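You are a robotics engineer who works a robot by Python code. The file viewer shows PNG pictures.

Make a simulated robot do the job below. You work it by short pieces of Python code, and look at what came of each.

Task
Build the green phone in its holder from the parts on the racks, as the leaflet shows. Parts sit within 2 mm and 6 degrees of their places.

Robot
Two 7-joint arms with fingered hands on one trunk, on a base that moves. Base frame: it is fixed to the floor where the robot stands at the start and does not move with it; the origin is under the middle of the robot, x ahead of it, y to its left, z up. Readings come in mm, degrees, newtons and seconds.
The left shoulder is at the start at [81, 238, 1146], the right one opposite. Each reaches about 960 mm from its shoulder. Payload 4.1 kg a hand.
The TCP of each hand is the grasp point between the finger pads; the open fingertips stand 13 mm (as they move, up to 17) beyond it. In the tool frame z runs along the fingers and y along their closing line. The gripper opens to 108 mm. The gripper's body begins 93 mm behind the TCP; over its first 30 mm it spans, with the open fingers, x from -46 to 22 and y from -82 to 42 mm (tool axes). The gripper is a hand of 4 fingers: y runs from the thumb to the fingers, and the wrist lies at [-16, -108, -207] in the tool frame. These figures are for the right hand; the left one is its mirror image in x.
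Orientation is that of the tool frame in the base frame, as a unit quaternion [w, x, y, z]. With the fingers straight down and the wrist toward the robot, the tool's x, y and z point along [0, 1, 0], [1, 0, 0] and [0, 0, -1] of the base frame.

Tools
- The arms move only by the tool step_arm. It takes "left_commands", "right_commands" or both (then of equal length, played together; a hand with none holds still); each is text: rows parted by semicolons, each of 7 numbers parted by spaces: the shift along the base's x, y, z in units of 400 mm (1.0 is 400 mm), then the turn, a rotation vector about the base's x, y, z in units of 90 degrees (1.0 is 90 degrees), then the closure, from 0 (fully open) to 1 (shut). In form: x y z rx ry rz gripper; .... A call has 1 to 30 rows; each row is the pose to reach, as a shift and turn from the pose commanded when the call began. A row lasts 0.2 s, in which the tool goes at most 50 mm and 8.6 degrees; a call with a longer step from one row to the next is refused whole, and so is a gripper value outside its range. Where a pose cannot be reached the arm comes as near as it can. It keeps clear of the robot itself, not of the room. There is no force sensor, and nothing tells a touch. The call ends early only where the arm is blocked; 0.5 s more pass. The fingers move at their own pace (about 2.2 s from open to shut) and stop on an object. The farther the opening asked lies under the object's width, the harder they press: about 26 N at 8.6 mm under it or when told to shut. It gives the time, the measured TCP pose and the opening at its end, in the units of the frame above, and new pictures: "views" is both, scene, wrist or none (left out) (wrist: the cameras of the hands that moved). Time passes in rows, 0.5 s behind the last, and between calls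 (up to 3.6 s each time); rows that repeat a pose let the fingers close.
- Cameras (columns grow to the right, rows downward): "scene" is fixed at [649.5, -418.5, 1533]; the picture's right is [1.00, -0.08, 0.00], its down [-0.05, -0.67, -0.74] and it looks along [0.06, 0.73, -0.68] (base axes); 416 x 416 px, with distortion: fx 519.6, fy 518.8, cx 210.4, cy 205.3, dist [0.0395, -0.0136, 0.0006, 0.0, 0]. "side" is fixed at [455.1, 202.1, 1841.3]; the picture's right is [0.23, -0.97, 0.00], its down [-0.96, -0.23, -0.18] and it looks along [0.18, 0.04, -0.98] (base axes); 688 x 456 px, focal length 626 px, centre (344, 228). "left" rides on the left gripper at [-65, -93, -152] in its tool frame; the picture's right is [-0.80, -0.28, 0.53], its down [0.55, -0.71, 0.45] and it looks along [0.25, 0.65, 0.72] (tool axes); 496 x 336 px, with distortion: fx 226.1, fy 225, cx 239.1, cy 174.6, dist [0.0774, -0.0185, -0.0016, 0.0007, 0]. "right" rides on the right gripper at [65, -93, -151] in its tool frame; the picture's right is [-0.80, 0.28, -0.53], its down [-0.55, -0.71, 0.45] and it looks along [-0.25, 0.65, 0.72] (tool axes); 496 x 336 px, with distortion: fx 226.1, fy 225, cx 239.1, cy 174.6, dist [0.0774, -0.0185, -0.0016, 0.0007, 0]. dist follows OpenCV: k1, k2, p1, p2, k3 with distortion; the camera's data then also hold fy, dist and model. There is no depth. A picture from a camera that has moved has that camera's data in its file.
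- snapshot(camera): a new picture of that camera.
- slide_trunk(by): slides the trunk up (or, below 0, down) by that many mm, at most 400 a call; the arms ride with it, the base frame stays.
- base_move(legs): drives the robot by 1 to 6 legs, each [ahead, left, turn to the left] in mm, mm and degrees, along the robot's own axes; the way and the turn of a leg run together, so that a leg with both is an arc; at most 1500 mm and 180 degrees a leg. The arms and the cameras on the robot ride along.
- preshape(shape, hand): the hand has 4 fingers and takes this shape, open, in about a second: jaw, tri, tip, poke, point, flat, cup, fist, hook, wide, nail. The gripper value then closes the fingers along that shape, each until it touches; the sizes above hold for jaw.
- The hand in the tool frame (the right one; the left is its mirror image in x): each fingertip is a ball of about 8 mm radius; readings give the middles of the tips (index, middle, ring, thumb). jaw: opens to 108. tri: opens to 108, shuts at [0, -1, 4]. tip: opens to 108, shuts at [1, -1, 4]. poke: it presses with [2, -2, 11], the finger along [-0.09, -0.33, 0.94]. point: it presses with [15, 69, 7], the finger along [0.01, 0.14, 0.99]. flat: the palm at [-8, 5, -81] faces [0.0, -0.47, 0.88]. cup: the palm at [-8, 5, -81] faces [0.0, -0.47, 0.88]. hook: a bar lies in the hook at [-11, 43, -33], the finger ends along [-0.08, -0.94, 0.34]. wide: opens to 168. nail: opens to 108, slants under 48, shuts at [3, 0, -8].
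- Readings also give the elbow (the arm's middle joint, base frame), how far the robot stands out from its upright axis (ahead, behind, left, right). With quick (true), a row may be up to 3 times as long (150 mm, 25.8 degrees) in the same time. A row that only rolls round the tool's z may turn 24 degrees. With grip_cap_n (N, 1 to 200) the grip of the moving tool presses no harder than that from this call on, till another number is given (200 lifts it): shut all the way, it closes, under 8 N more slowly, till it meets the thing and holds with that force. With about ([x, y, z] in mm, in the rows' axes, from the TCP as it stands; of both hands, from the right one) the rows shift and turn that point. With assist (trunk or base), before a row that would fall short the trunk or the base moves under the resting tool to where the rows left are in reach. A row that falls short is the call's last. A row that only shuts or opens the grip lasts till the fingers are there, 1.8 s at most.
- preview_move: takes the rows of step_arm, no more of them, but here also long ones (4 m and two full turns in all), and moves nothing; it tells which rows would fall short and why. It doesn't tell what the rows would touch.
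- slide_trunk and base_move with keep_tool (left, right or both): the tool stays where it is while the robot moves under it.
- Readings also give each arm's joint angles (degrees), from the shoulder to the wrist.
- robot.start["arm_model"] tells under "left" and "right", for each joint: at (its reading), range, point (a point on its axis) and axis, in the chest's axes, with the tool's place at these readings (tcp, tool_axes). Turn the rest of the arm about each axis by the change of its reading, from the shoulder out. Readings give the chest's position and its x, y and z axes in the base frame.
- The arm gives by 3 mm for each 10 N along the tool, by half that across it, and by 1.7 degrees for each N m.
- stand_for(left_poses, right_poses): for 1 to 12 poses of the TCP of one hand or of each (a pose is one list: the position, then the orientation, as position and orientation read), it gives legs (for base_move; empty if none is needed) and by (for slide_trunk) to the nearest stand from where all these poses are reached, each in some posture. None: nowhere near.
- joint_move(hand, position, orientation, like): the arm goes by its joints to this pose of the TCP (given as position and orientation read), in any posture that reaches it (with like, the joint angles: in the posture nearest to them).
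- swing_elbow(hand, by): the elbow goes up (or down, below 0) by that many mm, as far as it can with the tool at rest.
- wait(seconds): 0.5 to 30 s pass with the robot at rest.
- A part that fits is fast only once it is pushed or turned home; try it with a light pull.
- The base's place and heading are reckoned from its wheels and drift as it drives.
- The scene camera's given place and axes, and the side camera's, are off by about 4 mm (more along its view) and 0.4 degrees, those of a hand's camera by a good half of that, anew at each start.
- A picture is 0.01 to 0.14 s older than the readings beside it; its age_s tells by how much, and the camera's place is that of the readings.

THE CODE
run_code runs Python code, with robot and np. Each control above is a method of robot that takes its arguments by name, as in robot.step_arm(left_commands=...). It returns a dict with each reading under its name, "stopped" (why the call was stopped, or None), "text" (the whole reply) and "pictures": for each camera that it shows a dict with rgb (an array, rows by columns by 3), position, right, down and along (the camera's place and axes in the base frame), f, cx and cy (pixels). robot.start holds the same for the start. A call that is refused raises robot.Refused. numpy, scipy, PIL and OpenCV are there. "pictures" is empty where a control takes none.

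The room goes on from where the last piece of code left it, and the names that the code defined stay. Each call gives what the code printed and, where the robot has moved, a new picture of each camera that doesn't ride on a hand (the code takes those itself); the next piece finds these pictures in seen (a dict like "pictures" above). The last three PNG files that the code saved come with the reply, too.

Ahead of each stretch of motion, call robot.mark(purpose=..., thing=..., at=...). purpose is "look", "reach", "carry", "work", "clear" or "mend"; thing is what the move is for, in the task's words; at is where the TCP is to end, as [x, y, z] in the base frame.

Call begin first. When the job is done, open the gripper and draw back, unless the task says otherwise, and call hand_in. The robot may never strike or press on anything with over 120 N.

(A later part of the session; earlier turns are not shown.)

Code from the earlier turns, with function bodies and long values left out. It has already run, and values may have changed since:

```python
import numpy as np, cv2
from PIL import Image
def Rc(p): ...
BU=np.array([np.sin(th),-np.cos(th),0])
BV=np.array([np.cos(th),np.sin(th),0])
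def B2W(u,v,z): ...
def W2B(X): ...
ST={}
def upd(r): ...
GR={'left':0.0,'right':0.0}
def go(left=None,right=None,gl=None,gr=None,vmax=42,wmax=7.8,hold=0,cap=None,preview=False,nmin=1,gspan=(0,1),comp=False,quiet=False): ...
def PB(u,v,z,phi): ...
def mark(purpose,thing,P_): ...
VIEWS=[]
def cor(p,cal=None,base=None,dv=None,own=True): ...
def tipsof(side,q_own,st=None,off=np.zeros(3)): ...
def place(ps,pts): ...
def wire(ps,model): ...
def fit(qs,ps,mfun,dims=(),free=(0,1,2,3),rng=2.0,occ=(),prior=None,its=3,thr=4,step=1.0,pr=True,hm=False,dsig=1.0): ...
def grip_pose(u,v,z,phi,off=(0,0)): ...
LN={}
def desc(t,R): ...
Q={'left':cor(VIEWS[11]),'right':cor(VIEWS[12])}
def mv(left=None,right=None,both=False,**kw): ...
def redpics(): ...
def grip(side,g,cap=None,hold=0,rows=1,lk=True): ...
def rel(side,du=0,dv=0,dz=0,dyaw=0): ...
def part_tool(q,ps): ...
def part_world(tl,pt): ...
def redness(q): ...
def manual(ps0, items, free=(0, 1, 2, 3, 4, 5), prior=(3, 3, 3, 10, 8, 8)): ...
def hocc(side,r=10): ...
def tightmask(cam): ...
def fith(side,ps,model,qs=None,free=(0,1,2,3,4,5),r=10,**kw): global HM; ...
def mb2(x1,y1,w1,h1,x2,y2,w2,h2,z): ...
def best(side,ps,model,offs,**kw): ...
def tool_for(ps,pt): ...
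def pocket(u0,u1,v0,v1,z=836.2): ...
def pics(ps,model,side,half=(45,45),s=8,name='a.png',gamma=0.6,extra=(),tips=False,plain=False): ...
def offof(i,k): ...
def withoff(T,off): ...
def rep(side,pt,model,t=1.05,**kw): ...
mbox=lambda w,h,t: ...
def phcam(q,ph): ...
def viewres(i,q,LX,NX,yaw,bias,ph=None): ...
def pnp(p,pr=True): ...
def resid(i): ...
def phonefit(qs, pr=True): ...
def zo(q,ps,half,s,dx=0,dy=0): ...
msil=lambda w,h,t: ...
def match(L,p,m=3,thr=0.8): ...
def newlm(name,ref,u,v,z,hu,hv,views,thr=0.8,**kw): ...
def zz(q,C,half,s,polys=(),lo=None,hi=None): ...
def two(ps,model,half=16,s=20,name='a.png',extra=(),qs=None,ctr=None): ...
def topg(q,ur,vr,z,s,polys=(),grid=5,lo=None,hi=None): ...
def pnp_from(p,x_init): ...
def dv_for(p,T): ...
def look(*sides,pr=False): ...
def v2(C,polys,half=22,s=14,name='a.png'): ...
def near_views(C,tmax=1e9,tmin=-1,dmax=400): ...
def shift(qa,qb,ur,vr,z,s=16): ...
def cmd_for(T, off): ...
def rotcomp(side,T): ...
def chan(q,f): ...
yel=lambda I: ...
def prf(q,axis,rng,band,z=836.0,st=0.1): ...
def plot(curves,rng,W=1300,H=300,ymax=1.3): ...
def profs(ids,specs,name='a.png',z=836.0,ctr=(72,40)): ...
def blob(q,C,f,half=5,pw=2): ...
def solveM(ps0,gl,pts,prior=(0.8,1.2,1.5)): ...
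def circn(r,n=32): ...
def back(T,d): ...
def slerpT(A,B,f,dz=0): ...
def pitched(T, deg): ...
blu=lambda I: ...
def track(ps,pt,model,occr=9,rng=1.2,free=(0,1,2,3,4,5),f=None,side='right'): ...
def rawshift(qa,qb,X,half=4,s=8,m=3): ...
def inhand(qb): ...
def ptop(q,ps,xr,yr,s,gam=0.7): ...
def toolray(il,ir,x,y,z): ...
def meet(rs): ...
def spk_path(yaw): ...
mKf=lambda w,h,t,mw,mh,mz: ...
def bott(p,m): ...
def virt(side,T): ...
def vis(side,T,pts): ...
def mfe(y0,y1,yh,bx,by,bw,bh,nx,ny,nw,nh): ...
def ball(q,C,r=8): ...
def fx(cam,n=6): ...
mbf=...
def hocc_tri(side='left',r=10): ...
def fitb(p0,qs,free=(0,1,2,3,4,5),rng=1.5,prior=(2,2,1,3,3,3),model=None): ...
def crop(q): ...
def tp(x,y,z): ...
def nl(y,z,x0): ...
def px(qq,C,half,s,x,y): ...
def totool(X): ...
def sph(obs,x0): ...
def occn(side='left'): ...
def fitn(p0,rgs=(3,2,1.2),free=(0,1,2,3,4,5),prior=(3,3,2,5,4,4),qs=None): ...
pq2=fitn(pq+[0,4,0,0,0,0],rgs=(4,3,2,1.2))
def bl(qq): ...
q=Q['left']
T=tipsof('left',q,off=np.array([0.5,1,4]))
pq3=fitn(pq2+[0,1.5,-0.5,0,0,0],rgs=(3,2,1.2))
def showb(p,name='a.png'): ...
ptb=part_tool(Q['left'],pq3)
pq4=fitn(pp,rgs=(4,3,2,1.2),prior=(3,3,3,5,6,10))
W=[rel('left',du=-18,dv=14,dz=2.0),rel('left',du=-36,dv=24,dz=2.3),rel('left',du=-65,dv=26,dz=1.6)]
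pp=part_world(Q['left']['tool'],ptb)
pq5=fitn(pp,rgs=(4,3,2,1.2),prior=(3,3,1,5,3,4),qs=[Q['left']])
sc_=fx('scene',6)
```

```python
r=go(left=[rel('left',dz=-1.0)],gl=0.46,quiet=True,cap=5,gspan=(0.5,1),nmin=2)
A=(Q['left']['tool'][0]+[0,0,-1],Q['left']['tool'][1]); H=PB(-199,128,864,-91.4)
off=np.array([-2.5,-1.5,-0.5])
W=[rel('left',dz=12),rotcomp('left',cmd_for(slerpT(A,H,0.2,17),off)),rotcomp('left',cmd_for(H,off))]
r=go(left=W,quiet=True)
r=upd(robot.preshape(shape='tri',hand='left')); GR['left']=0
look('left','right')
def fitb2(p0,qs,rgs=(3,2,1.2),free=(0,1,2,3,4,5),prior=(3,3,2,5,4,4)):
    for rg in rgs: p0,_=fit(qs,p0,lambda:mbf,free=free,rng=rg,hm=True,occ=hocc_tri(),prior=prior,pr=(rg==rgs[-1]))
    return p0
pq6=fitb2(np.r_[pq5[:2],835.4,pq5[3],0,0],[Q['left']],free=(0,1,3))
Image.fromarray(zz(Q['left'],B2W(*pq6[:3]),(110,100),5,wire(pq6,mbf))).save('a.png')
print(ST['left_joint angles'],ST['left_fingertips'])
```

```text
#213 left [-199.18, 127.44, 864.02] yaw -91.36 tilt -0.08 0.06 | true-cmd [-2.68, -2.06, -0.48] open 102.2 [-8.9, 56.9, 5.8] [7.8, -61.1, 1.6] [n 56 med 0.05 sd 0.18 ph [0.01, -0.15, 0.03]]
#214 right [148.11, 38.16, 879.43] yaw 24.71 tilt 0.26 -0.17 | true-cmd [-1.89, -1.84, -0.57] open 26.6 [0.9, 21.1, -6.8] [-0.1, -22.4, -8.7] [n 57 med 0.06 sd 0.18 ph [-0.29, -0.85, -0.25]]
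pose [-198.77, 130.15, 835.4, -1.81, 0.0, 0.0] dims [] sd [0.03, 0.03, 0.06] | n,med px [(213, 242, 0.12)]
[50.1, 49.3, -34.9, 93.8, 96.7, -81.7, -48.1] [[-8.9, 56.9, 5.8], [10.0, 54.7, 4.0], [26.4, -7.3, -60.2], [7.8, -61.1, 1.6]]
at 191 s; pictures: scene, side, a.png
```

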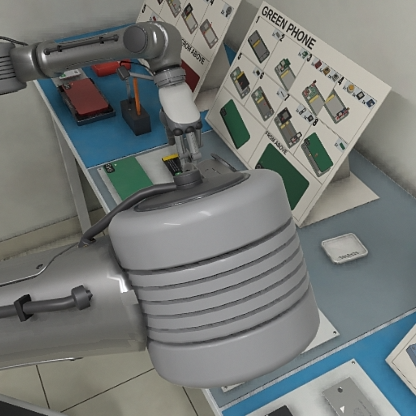

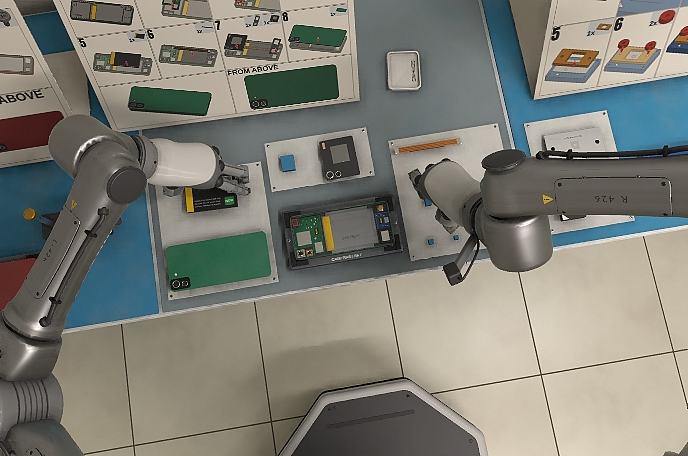

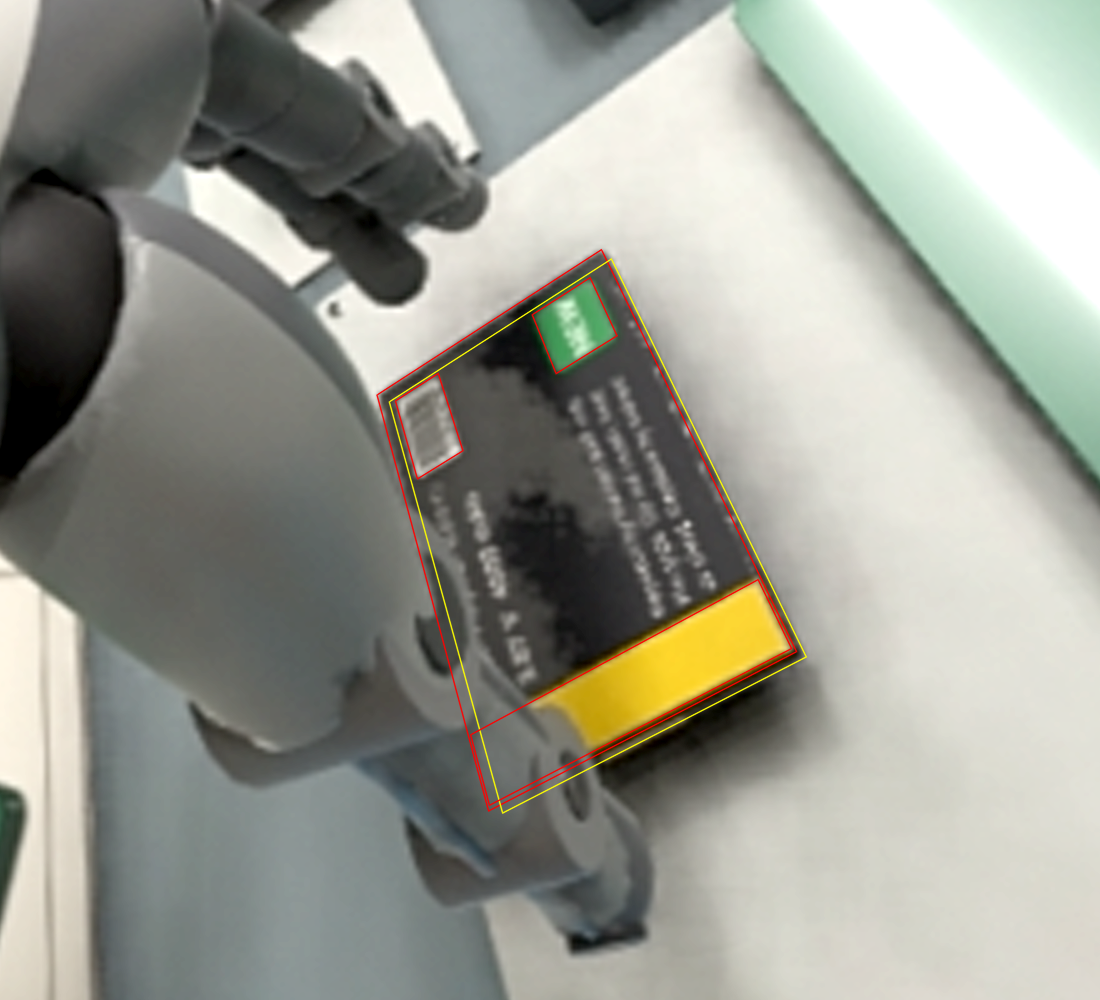

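```python
G=pitched(grip_pose(pq6[0],pq6[1],840.5,-90+pq6[3]+0.3,(2.0,0.3)),0.7); print(desc(*G))
off=np.array([-2.7,-1.8,-0.1])
W=[rotcomp('left',cmd_for(w,off)) for w in[(G[0]+[0,0,10],G[1]),G]]
mark('reach','battery',G)
r=mv(left=W,gl=0.12,comp=False,vmax=9,cap=5)
q=Q['left']; print(ST['left_fingertips'],part_tool(q,pq6)[0].round(2))
Image.fromarray(zz(Q['left'],B2W(*pq6[:3]),(110,100),5,wire(pq6,mbf))).save('a.png')
```

```text
[-199.12, 128.16, 840.5] yaw -91.51 tilt -0.02 -0.70
#215 left [-199.45, 128.26, 840.49] yaw -91.39 tilt -0.03 -0.60 | true-cmd [-3.04, -1.7, -0.11] open 98.5 [-9.2, 51.9, 6.1] [7.4, -55.2, 2.9] [n 54 med 0.11 sd 0.14 ph [0.3, -0.15, 0.02]]
[[-9.2, 51.9, 6.1], [10.0, 54.7, 4.0], [27.1, -7.1, -59.1], [7.4, -55.2, 2.9]] [1.9 0.6 5.1]
at 193 s; pictures: scene, side, a.png
```

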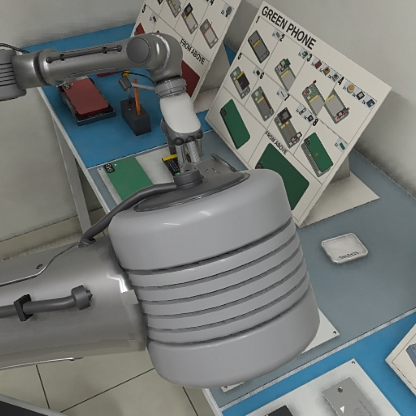

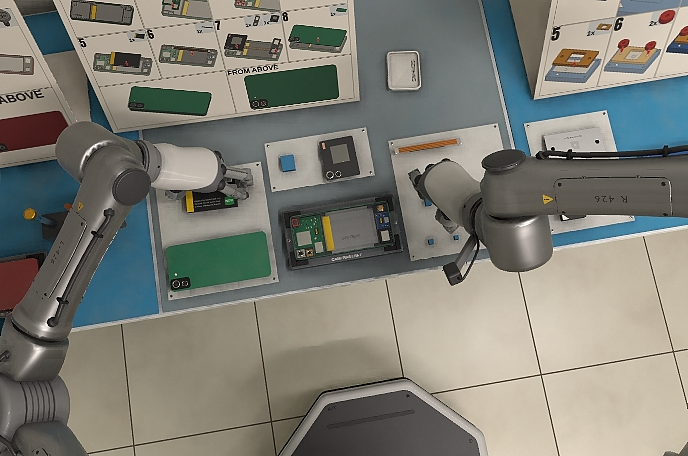

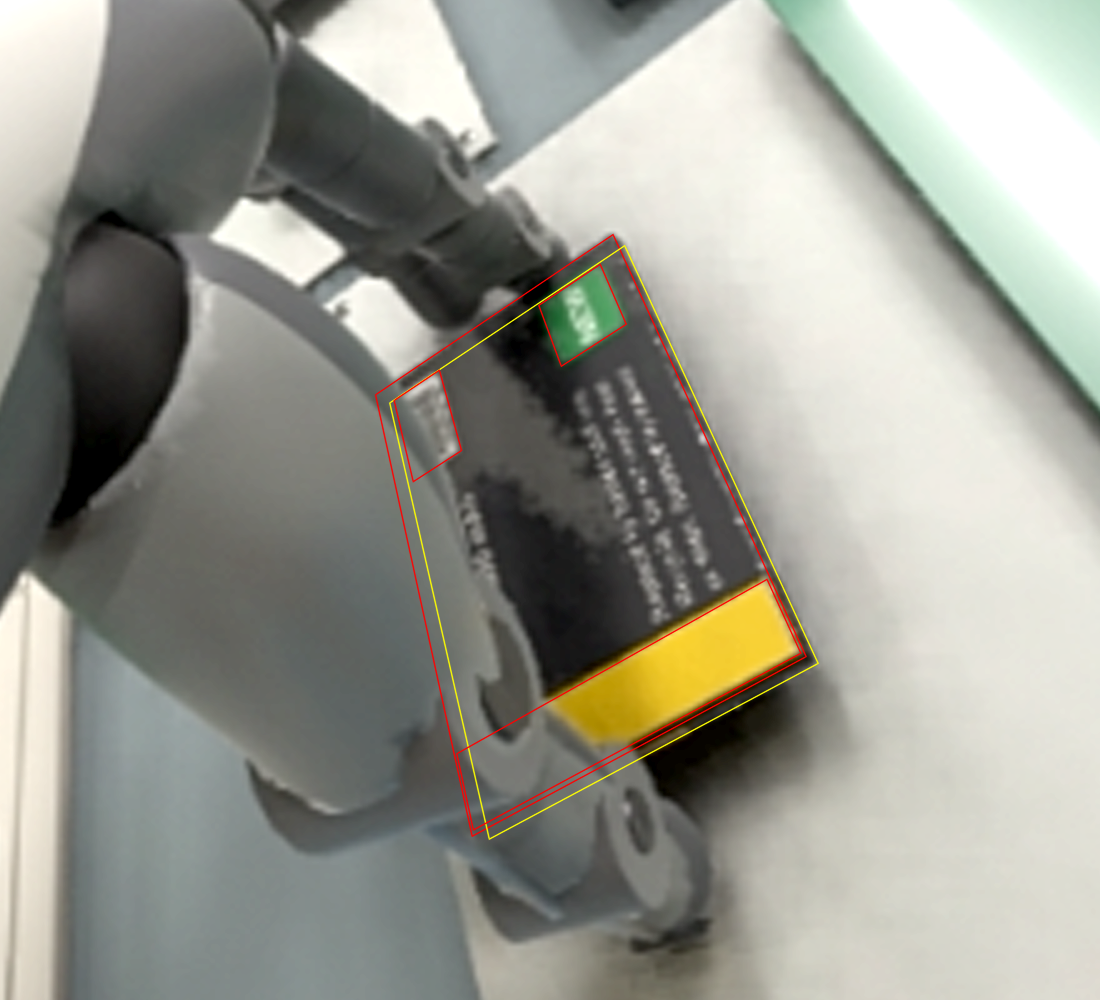

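```python
r=grip('left',0.36,cap=5,hold=0)
print(ST['left_fingertips'])
pq7=fitb2(pq6,[Q['left']],free=(0,1,3)); ptb=part_tool(Q['left'],pq7); print(ptb[0].round(2)); ia=Q['left']['id']
Image.fromarray(zz(Q['left'],B2W(*pq7[:3]),(110,100),5,wire(pq7,mbf))).save('a.png')
```

```text
#216 left [-199.56, 128.25, 840.53] yaw -91.38 tilt -0.03 -0.60 | true-cmd [-3.15, -1.71, -0.07] open 79.5 [-9.7, 49.7, 4.1] [4.9, -45.8, 3.2] [n 55 med 0.11 sd 0.14 ph [0.28, -0.27, -0.04]]
#217 right [148.05, 38.17, 879.39] yaw 24.73 tilt 0.26 -0.15 | true-cmd [-1.95, -1.83, -0.61] open 26.6 [0.9, 21.1, -6.8] [-0.1, -22.4, -8.7] [n 57 med 0.07 sd 0.18 ph [-0.29, -0.33, -0.04]]
[[-9.7, 49.7, 4.1], [8.3, 50.5, 3.8], [27.1, -6.8, -61.0], [4.9, -45.8, 3.2]]
pose [-196.65, 129.63, 835.4, -1.59, 0.0, 0.0] dims [] sd [0.04, 0.03, 0.06] | n,med px [(216, 174, 0.12)]
[1.5 2.8 5.2]
at 194 s; pictures: scene, side, a.png
```

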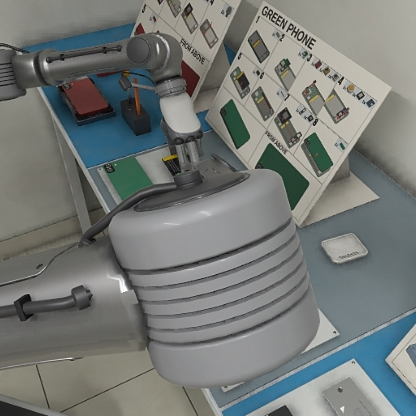

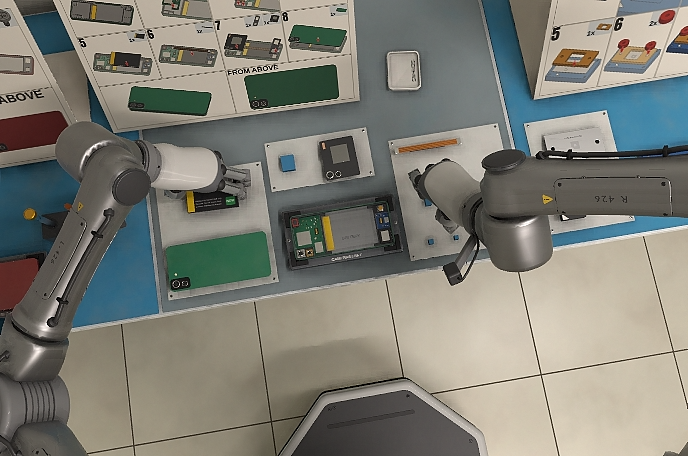

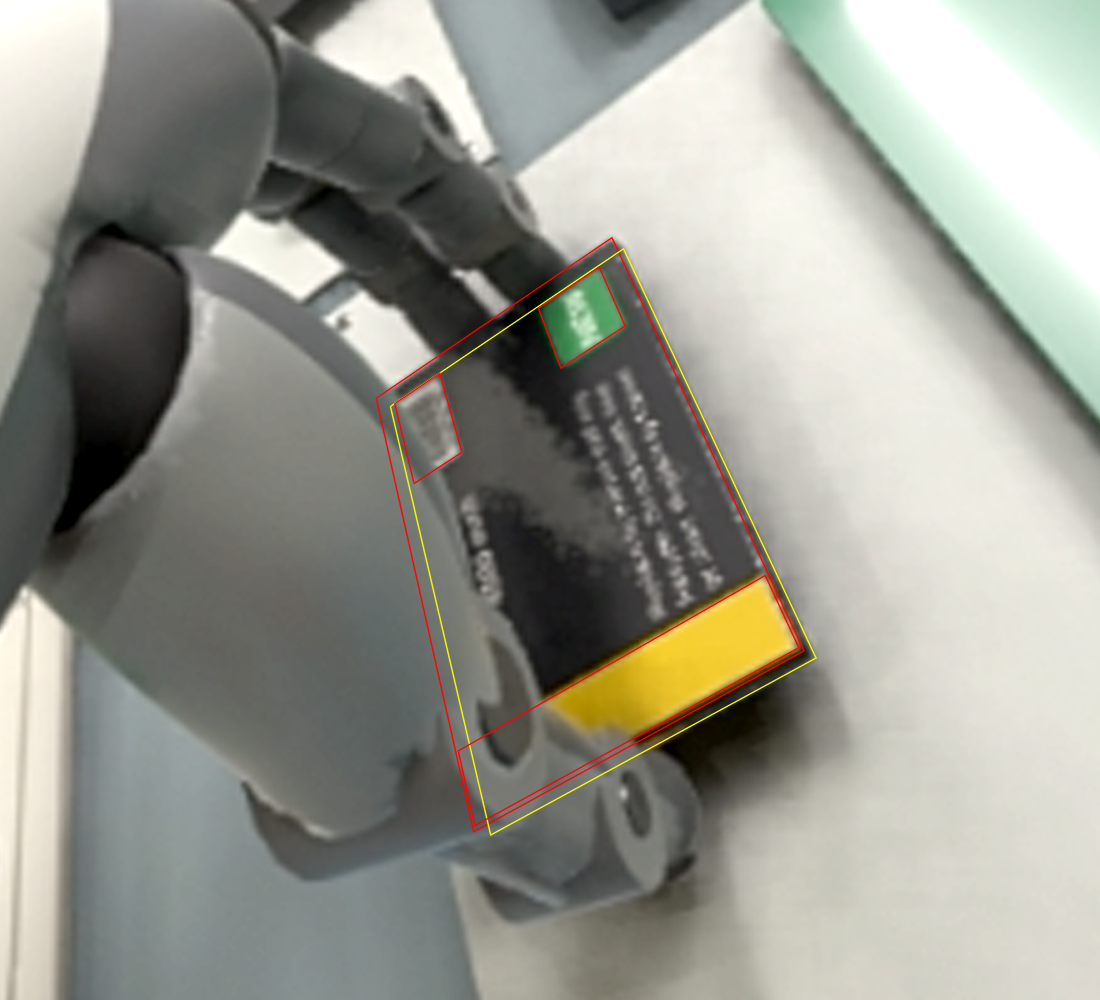

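```python
mark('carry','battery',PB(17,31.9,858,-90))
r=mv(left=[rel('left',dz=6),rel('left',du=4,dv=-2,dz=24)],comp=False,vmax=10)
print(ST['left_fingertips'])
def slip(ia,p):
    qa=cor(VIEWS[ia])
    print({nm:np.round(rawshift(qa,Q['left'],place(p,[x])[0],half=7,m=4),2).tolist() for nm,x in(('NEW',(29.9,-17.2,0)),('bar',(22,14,0)),('yelc',(-29.7,-28,0)),('yel2',(-41,-28,0)),('txt',(-20,-15,0)),('cNR',(41.6,-28.7,0)))})
slip(ia,pq7)
pp=part_world(Q['left']['tool'],ptb); print('pred',pp.round(2))
Image.fromarray(zz(Q['left'],B2W(*pp[:3]),(110,100),5,wire(pp,mbf))).save('a.png')
```

```text
#218 left [-194.97, 126.47, 865.15] yaw -91.41 tilt -0.12 -0.68 | true-cmd [-2.55, -1.49, 0.55] open 80.7 [-8.7, 50.0, 4.0] [4.6, -46.4, 1.9] [n 62 med 0.07 sd 0.16 ph [0.08, -0.35, -0.06]]
[[-8.7, 50.0, 4.0], [9.1, 49.8, 4.0], [26.9, -5.5, -69.1], [4.6, -46.4, 1.9]]
{'NEW': [0.38, 0.75, 0.99], 'bar': [0.25, 0.62, 0.97], 'yelc': [0.5, 1.25, 0.97], 'yel2': [0.38, 1.25, 0.98], 'txt': [0.38, 1.0, 0.77], 'cNR': [0.5, 1.25, 0.85]}
pred [-192.1  127.8  860.    -1.6   -0.1   -0.1]
at 195 s; pictures: scene, side, a.png
```

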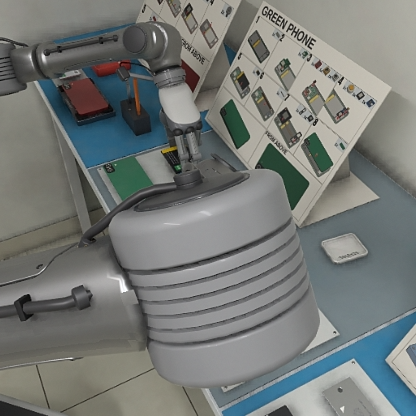

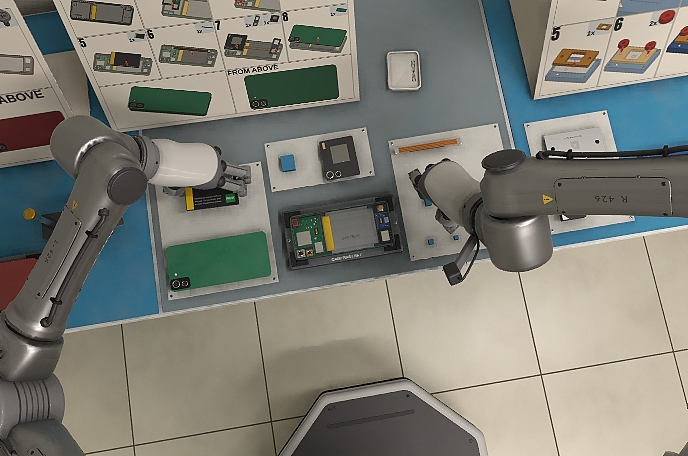

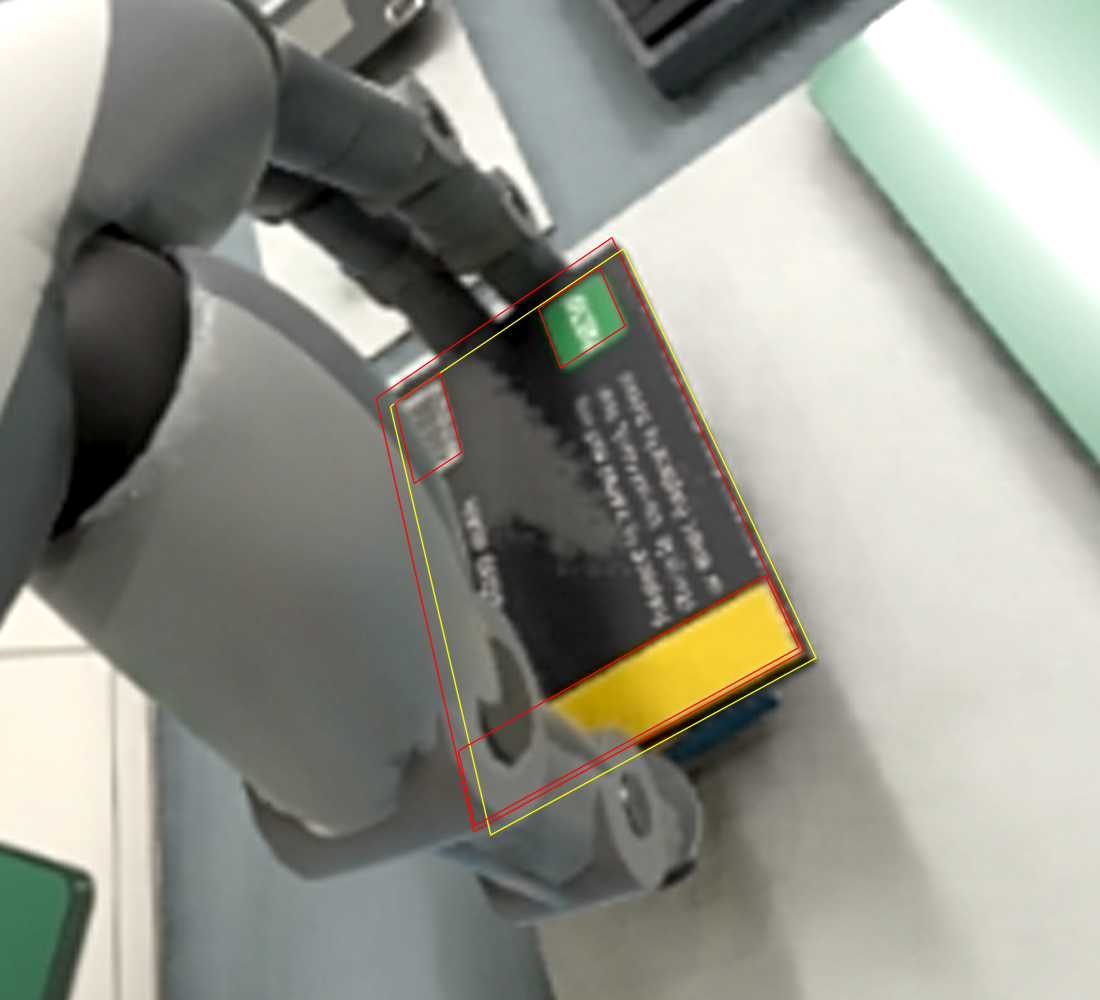

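```python
ib=Q['left']['id']; ppb=pp.copy()
r=upd(robot.wait(seconds=1.2)); look('left')
print(ST['left_fingertips']); slip(ib,ppb)
sc_=fx('scene',6)
Image.fromarray(np.hstack([zz(Q['left'],B2W(*pp[:3]),(80,84),5,wire(pp,mbf)),zz(sc_,B2W(*pp[:3]),(35,35),12,wire(pp,mbf))])).save('a.png')
```

```text
#219 left [-195.0, 126.43, 865.16] yaw -91.45 tilt -0.14 -0.70 | true-cmd [-2.58, -1.53, 0.56] open 80.7 [-8.7, 50.0, 4.0] [4.6, -46.4, 1.9] [n 62 med 0.06 sd 0.15 ph [0.11, -0.37, -0.05]]
[[-8.7, 50.0, 4.0], [9.1, 49.8, 4.0], [26.9, -5.5, -69.1], [4.6, -46.4, 1.9]]
{'NEW': [0.0, 0.0, 1.0], 'bar': [0.0, 0.0, 1.0], 'yelc': [0.0, 0.0, 1.0], 'yel2': [0.0, 0.0, 1.0], 'txt': [0.0, 0.0, 1.0], 'cNR': [0.0, 0.0, 1.0]}
at 196 s; pictures: scene, side, a.png
```

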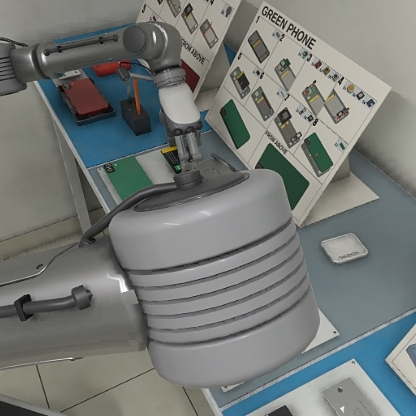

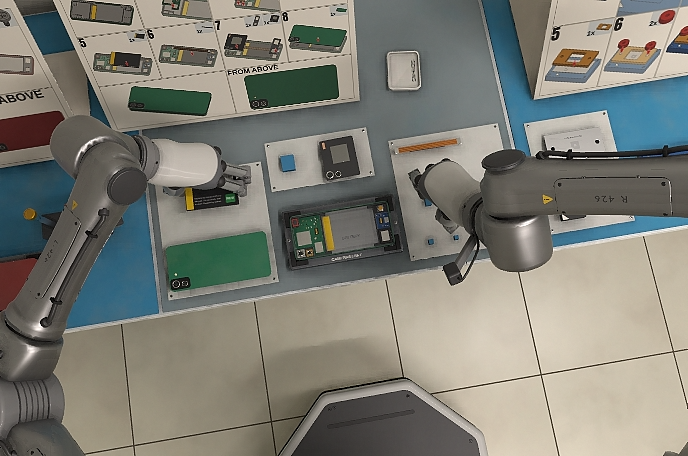

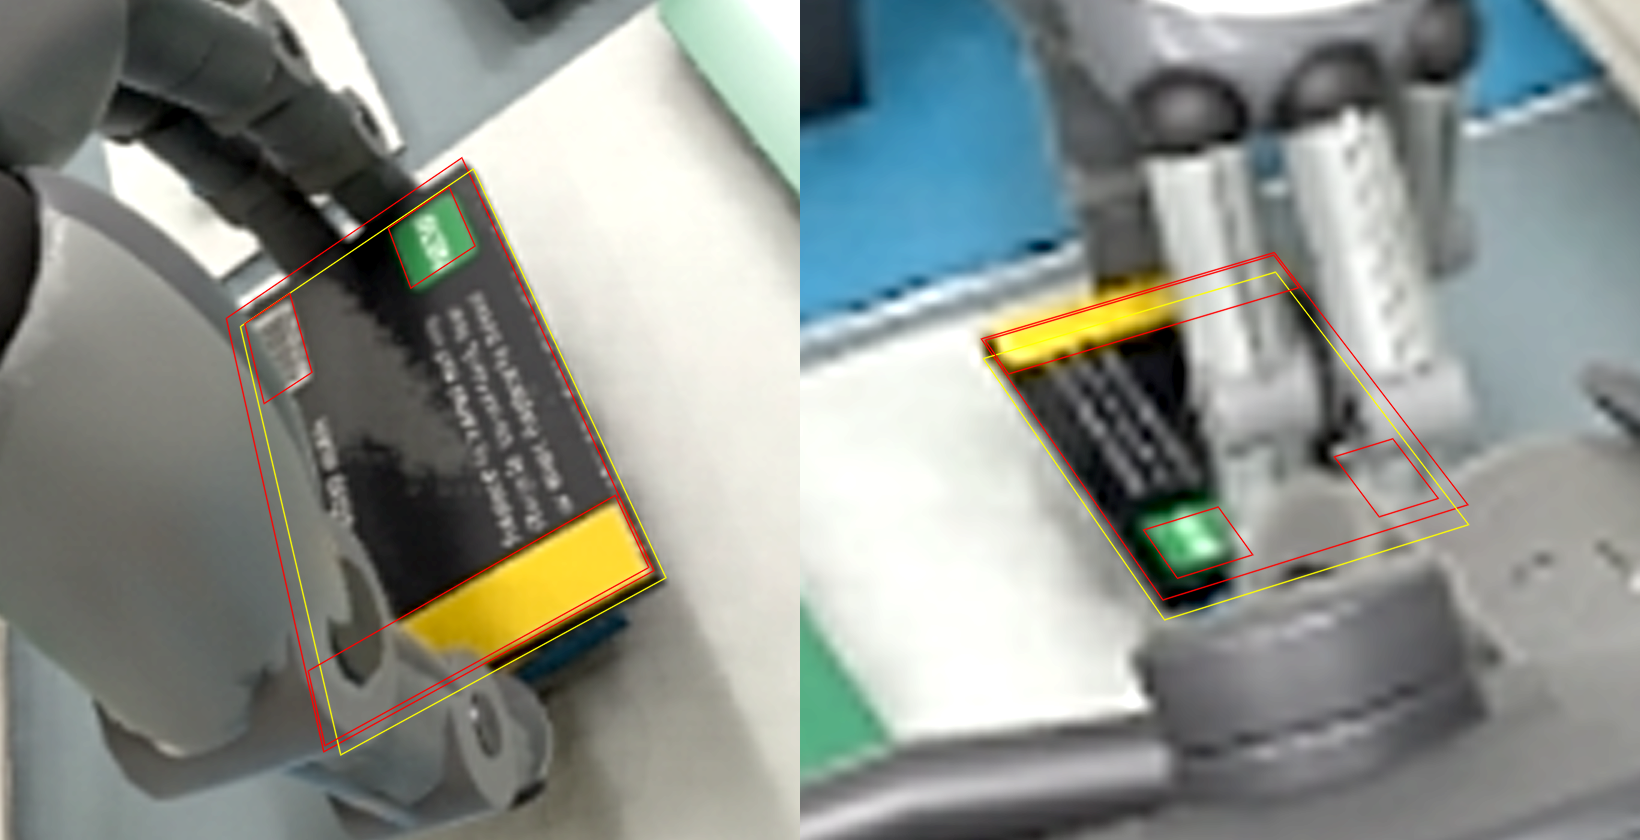

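```python
pm=pp+[-0.9,0,-0.1,0,0,0]; ptb=part_tool(Q['left'],pm); ic=Q['left']['id']; pmc=pm.copy()
TGT=np.array([17.0,31.9,856.5,0.3,0,0])
H=tool_for(TGT,ptb); print(desc(*H))
off=np.array([-2.8,-1.8,-1.3]); A=Q['left']['tool']
W=[slerpT(A,H,0.5,7),(H[0]-10*BU+4*BV+[0,0,7],H[1]),(H[0]+[0,0,4],H[1]),H]
W=[rotcomp('left',cmd_for(w,off)) for w in W]
r=mv(left=W,comp=False,vmax=24,both=True)
print(ST['left_fingertips']); slip(ic,pmc)
pp=part_world(Q['left']['tool'],ptb); print('pred',pp.round(2))
p3=fitb2(pp,[Q['left'],Q['right']],rgs=(2,1.5,1.2),prior=(1,1,1,2,2,2))
PK=pocket(-25.2,59.45,2.55,61.25)
def showc(p,name='a.png'):
    Image.fromarray(np.hstack([zz(Q['left'],B2W(*p[:3]),(80,90),5,wire(p,mbf)+[PK]),zz(Q['right'],B2W(*p[:3]),(70,75),6,wire(p,mbf)+[PK])])).save(name)
showc(p3)
```

```text
[15.01, 30.41, 861.74] yaw -89.53 tilt -0.03 -0.62
#220 left [15.25, 30.19, 862.24] yaw -89.93 tilt -0.20 -0.48 | true-cmd [-2.56, -2.01, -0.8] open 80.7 [-8.7, 50.0, 4.0] [4.6, -46.4, 1.9] [n 23 med 0.06 sd 0.15 ph [0.4, -0.15, 0.05]]
#221 right [147.88, 38.13, 879.82] yaw 24.72 tilt 0.20 -0.24 | true-cmd [-2.12, -1.87, -0.18] open 26.6 [0.9, 21.1, -6.8] [-0.1, -22.4, -8.7] [n 31 med 0.06 sd 0.24 ph [0.4, -0.86, -0.32]]
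[[-8.7, 50.0, 4.0], [9.1, 49.8, 4.0], [26.9, -5.5, -69.1], [4.6, -46.4, 1.9]]
{'NEW': [0.0, 0.12, 0.99], 'bar': [0.12, 0.0, 0.99], 'yelc': [0.12, -0.12, 0.94], 'yel2': [0.25, 0.12, 0.87], 'txt': [0.0, 0.0, 0.98], 'cNR': [-2.38, 1.88, 0.52]}
pred [ 17.2  31.7 857.   -0.1  -0.2   0.1]
pose [16.88, 31.64, 857.75, -0.22, 0.01, 0.5] dims [] sd [0.03, 0.03, 0.06, 0.05, 0.1, 0.08] | n,med px [(220, 156, 0.24), (221, 315, 0.25)]
at 199 s; pictures: scene, side, a.png
```

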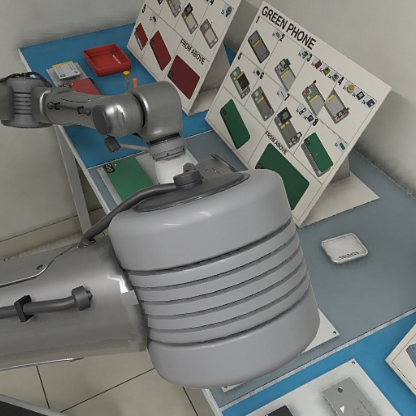

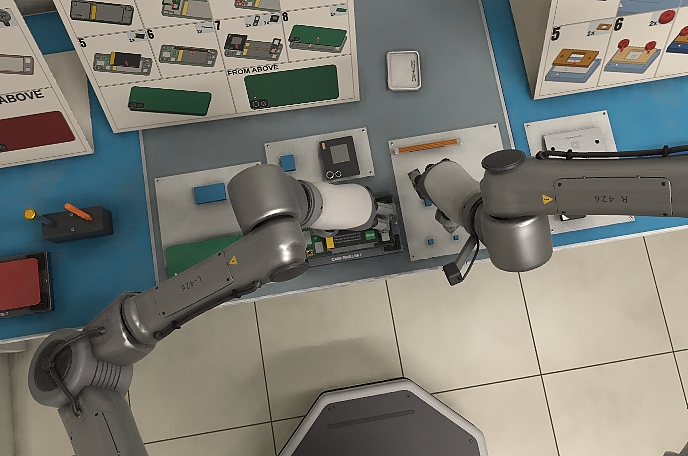

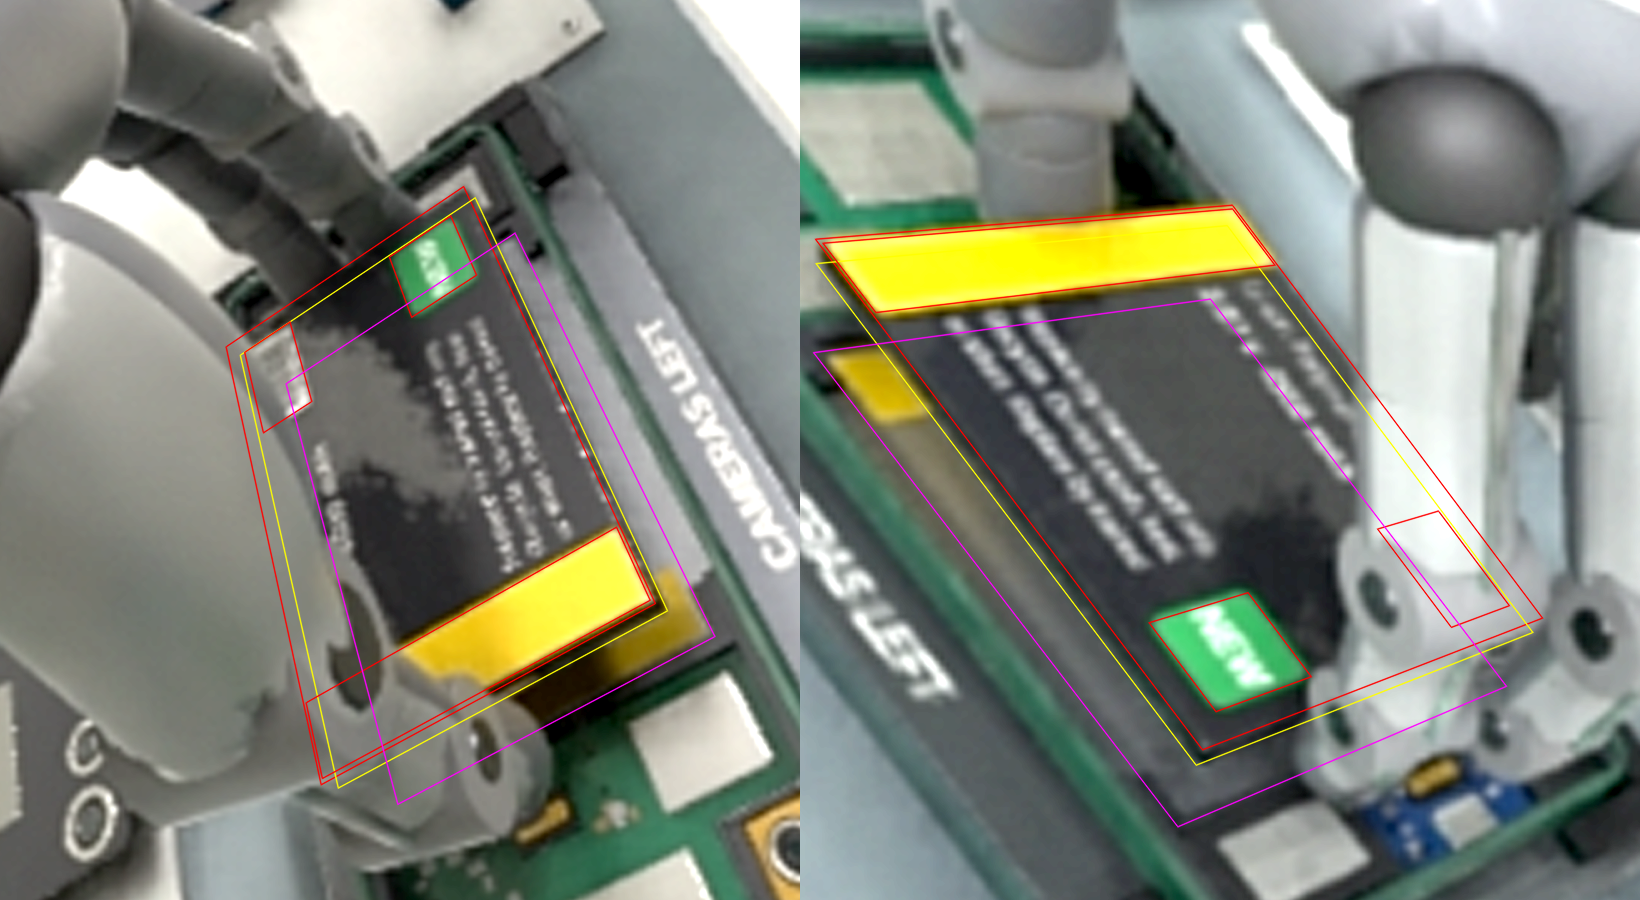

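```python
for n in('tapeR','batR'): LN[n]['t1']=197.5
look('left','right')
p3=fitb2(p3,[Q['left'],Q['right']],rgs=(1.5,1.2),prior=(1,1,1,2,2,2))
ptb=part_tool(Q['left'],p3); print(ptb[0].round(2))
Image.fromarray(np.vstack([np.hstack([zz(Q['left'],place(p3,[(x,y,0)])[0],16,20,wire(p3,mbf)) for x,y in((-38,-26),(38,-26))]),np.hstack([zz(Q['right'],place(p3,[(x,y,0)])[0],16,20,wire(p3,mbf)) for x,y in((-38,-26),(38,-26))])])).save('a.png')
```

```text
#222 left [15.25, 30.2, 862.24] yaw -89.93 tilt -0.20 -0.49 | true-cmd [-2.56, -2.01, -0.8] open 80.7 [-8.7, 50.0, 4.0] [4.6, -46.4, 1.9] [n 23 med 0.06 sd 0.15 ph [0.4, -0.15, 0.05]]
#223 right [147.89, 38.14, 879.79] yaw 24.72 tilt 0.21 -0.23 | true-cmd [-2.11, -1.86, -0.21] open 26.6 [0.9, 21.1, -6.8] [-0.1, -22.4, -8.7] [n 31 med 0.05 sd 0.24 ph [0.4, -0.88, -0.33]]
pose [16.88, 31.64, 857.73, -0.22, -0.01, 0.5] dims [] sd [0.03, 0.03, 0.06, 0.05, 0.1, 0.08] | n,med px [(222, 158, 0.24), (223, 315, 0.25)]
[1.4 1.6 4.5]
at 199 s; pictures: a.png
```

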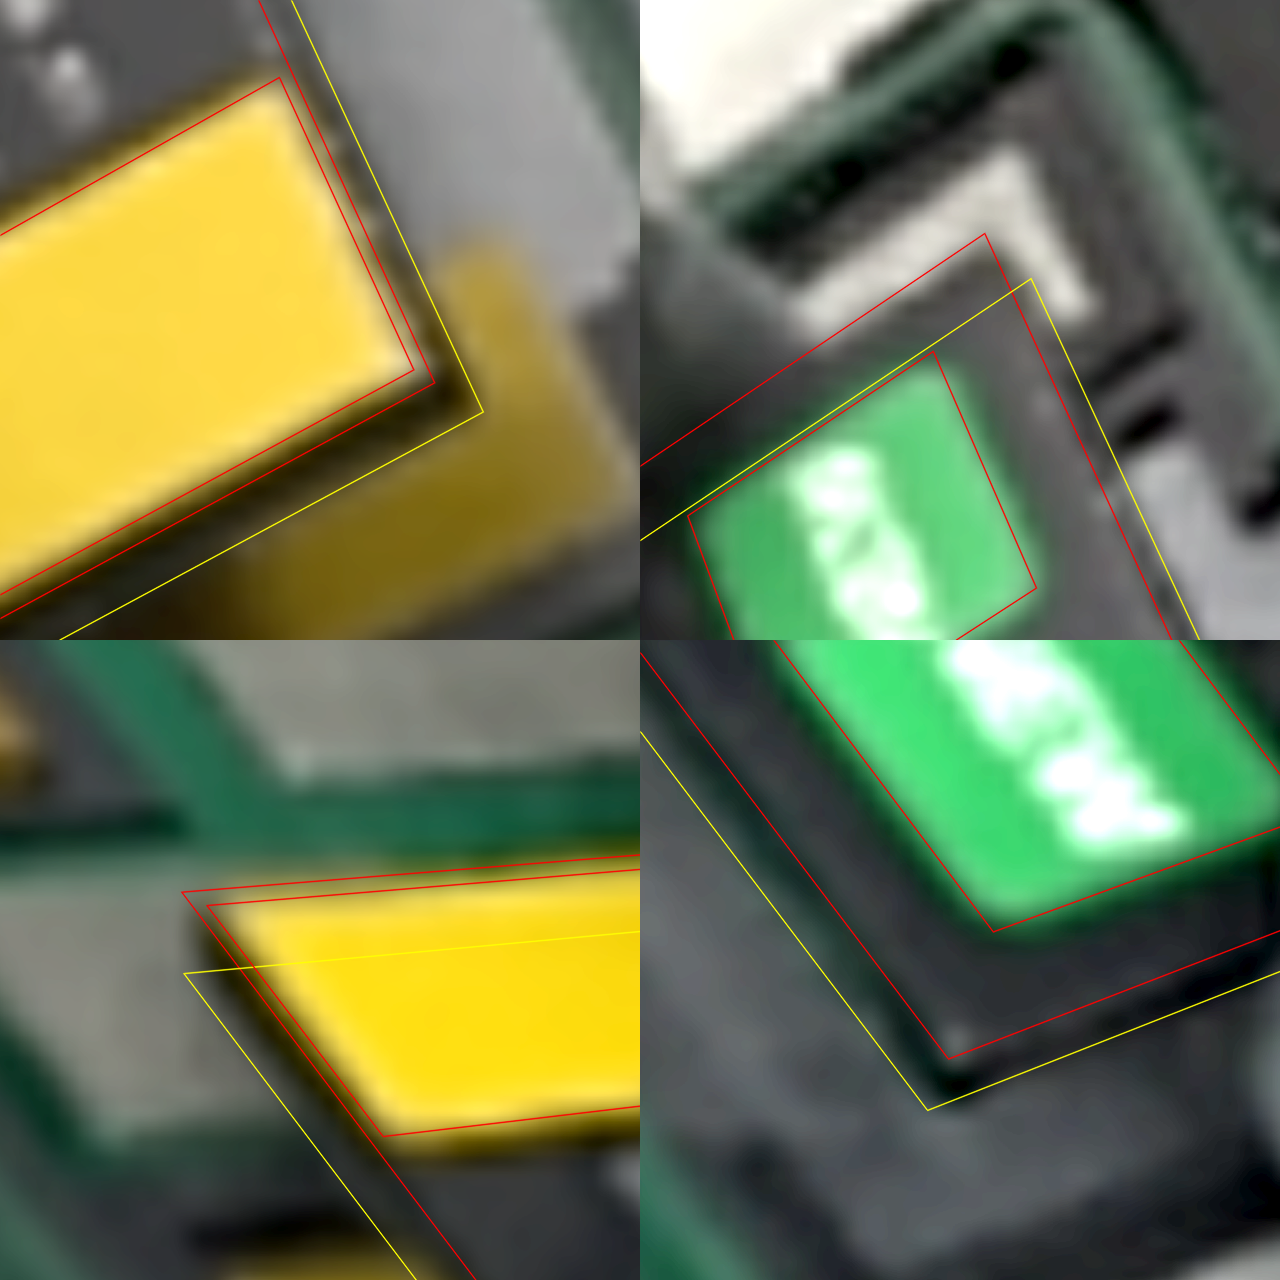

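```python
r=mv(left=[rel('left',du=0.15,dv=0.3,dz=-4.6,dyaw=0.45)],comp=False,vmax=2.5,both=True,cap=3)
pp=part_world(Q['left']['tool'],ptb); print('pred',pp.round(2))
p3=fitb2(pp,[Q['left'],Q['right']],rgs=(2,1.5,1.2),prior=(1,1,1,2,2,2)); print(bott(p3,mbf).round(2)); print(ST['left_fingertips'])
showc(p3)
```

```text
#224 left [15.39, 31.45, 857.64] yaw -89.45 tilt -0.30 -0.43 | true-cmd [-2.58, -1.06, -0.8] open 80.6 [-8.7, 50.0, 4.0] [4.6, -48.3, 3.3] [n 24 med 0.07 sd 0.22 ph [0.4, -0.15, 0.05]]
#225 right [148.08, 38.15, 879.64] yaw 24.71 tilt 0.23 -0.21 | true-cmd [-1.92, -1.85, -0.36] open 26.6 [0.9, 21.1, -6.8] [-0.1, -22.4, -8.7] [n 29 med 0.04 sd 0.25 ph [0.4, -0.88, -0.33]]
pred [ 17.   32.9 853.1   0.3  -0.1   0.6]
pose [17.0, 32.87, 853.1, 0.16, 0.03, 0.58] dims [] sd [0.03, 0.03, 0.06, 0.05, 0.11, 0.08] | n,med px [(224, 164, 0.13), (225, 311, 0.25)]
[[-24.6   4.  849.1]
 [ 58.7   4.2 848.3]
 [ 58.5  61.7 848.3]
 [-24.8  61.5 849.1]]
[[-8.7, 50.0, 4.0], [9.1, 49.8, 4.0], [26.8, -6.9, -65.4], [4.6, -48.3, 3.3]]
at 201 s; pictures: scene, side, a.png
```

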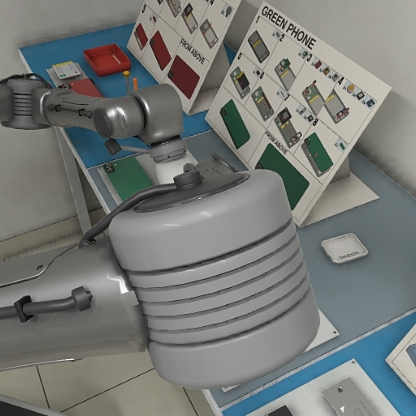

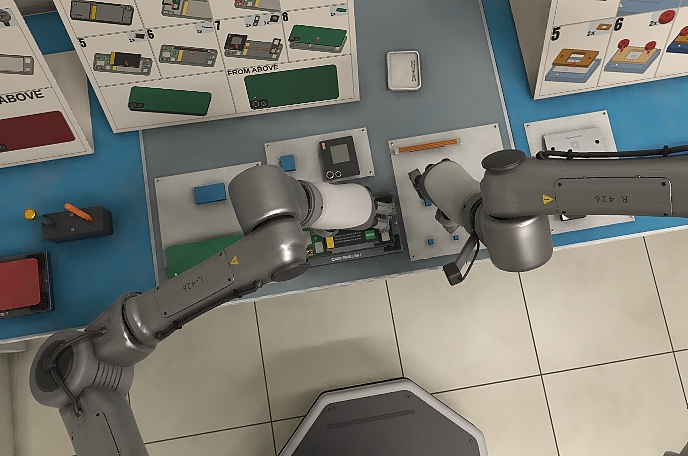

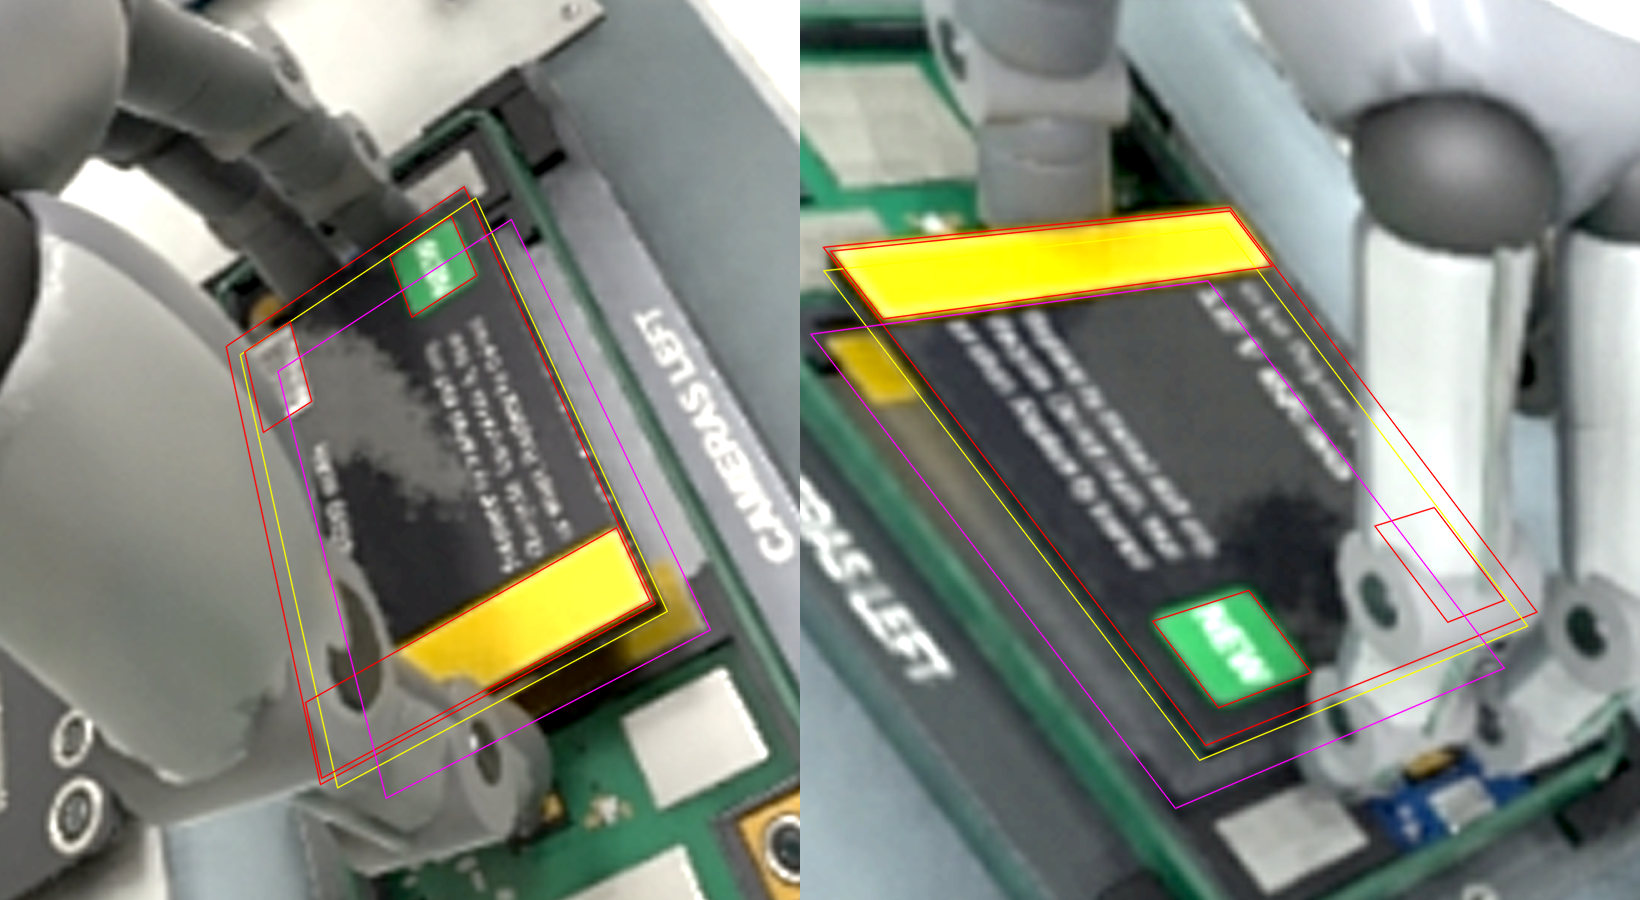

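```python
r=mv(left=[rel('left',dv=-1.0,dz=-0.9)],comp=False,vmax=2.5,both=True)
pp=part_world(Q['left']['tool'],ptb); print('pred',pp.round(2))
p3=fitb2(pp,[Q['left'],Q['right']],rgs=(2,1.5,1.2),prior=(1,1,1,2,2,2)); print(bott(p3,mbf).round(2)); print(ST['left_fingertips'])
```

```text
#226 left [16.36, 30.38, 857.9] yaw -89.44 tilt -0.21 -0.39 | true-cmd [-1.6, -1.13, 0.36] open 80.3 [-8.7, 50.0, 4.0] [4.6, -48.3, 3.3] [n 24 med 0.11 sd 0.22 ph [0.4, -0.15, 0.05]]
#227 right [148.16, 38.15, 879.39] yaw 24.73 tilt 0.25 -0.15 | true-cmd [-1.84, -1.85, -0.61] open 26.6 [0.9, 21.1, -6.8] [-0.1, -22.4, -8.7] [n 28 med 0.04 sd 0.25 ph [0.4, -0.15, 0.05]]
pred [ 18.   31.8 853.4   0.3  -0.    0.6]
pose [18.1, 31.79, 853.28, 0.16, 0.19, 0.7] dims [] sd [0.03, 0.03, 0.06, 0.05, 0.11, 0.08] | n,med px [(226, 168, 0.12), (227, 313, 0.26)]
[[-23.5   2.9 849.3]
 [ 59.8   3.2 848.3]
 [ 59.6  60.7 848.5]
 [-23.7  60.4 849.5]]
[[-8.7, 50.0, 4.0], [9.1, 49.8, 4.0], [27.5, -5.9, -65.0], [4.6, -48.3, 3.3]]
at 202 s; pictures: scene, side
```

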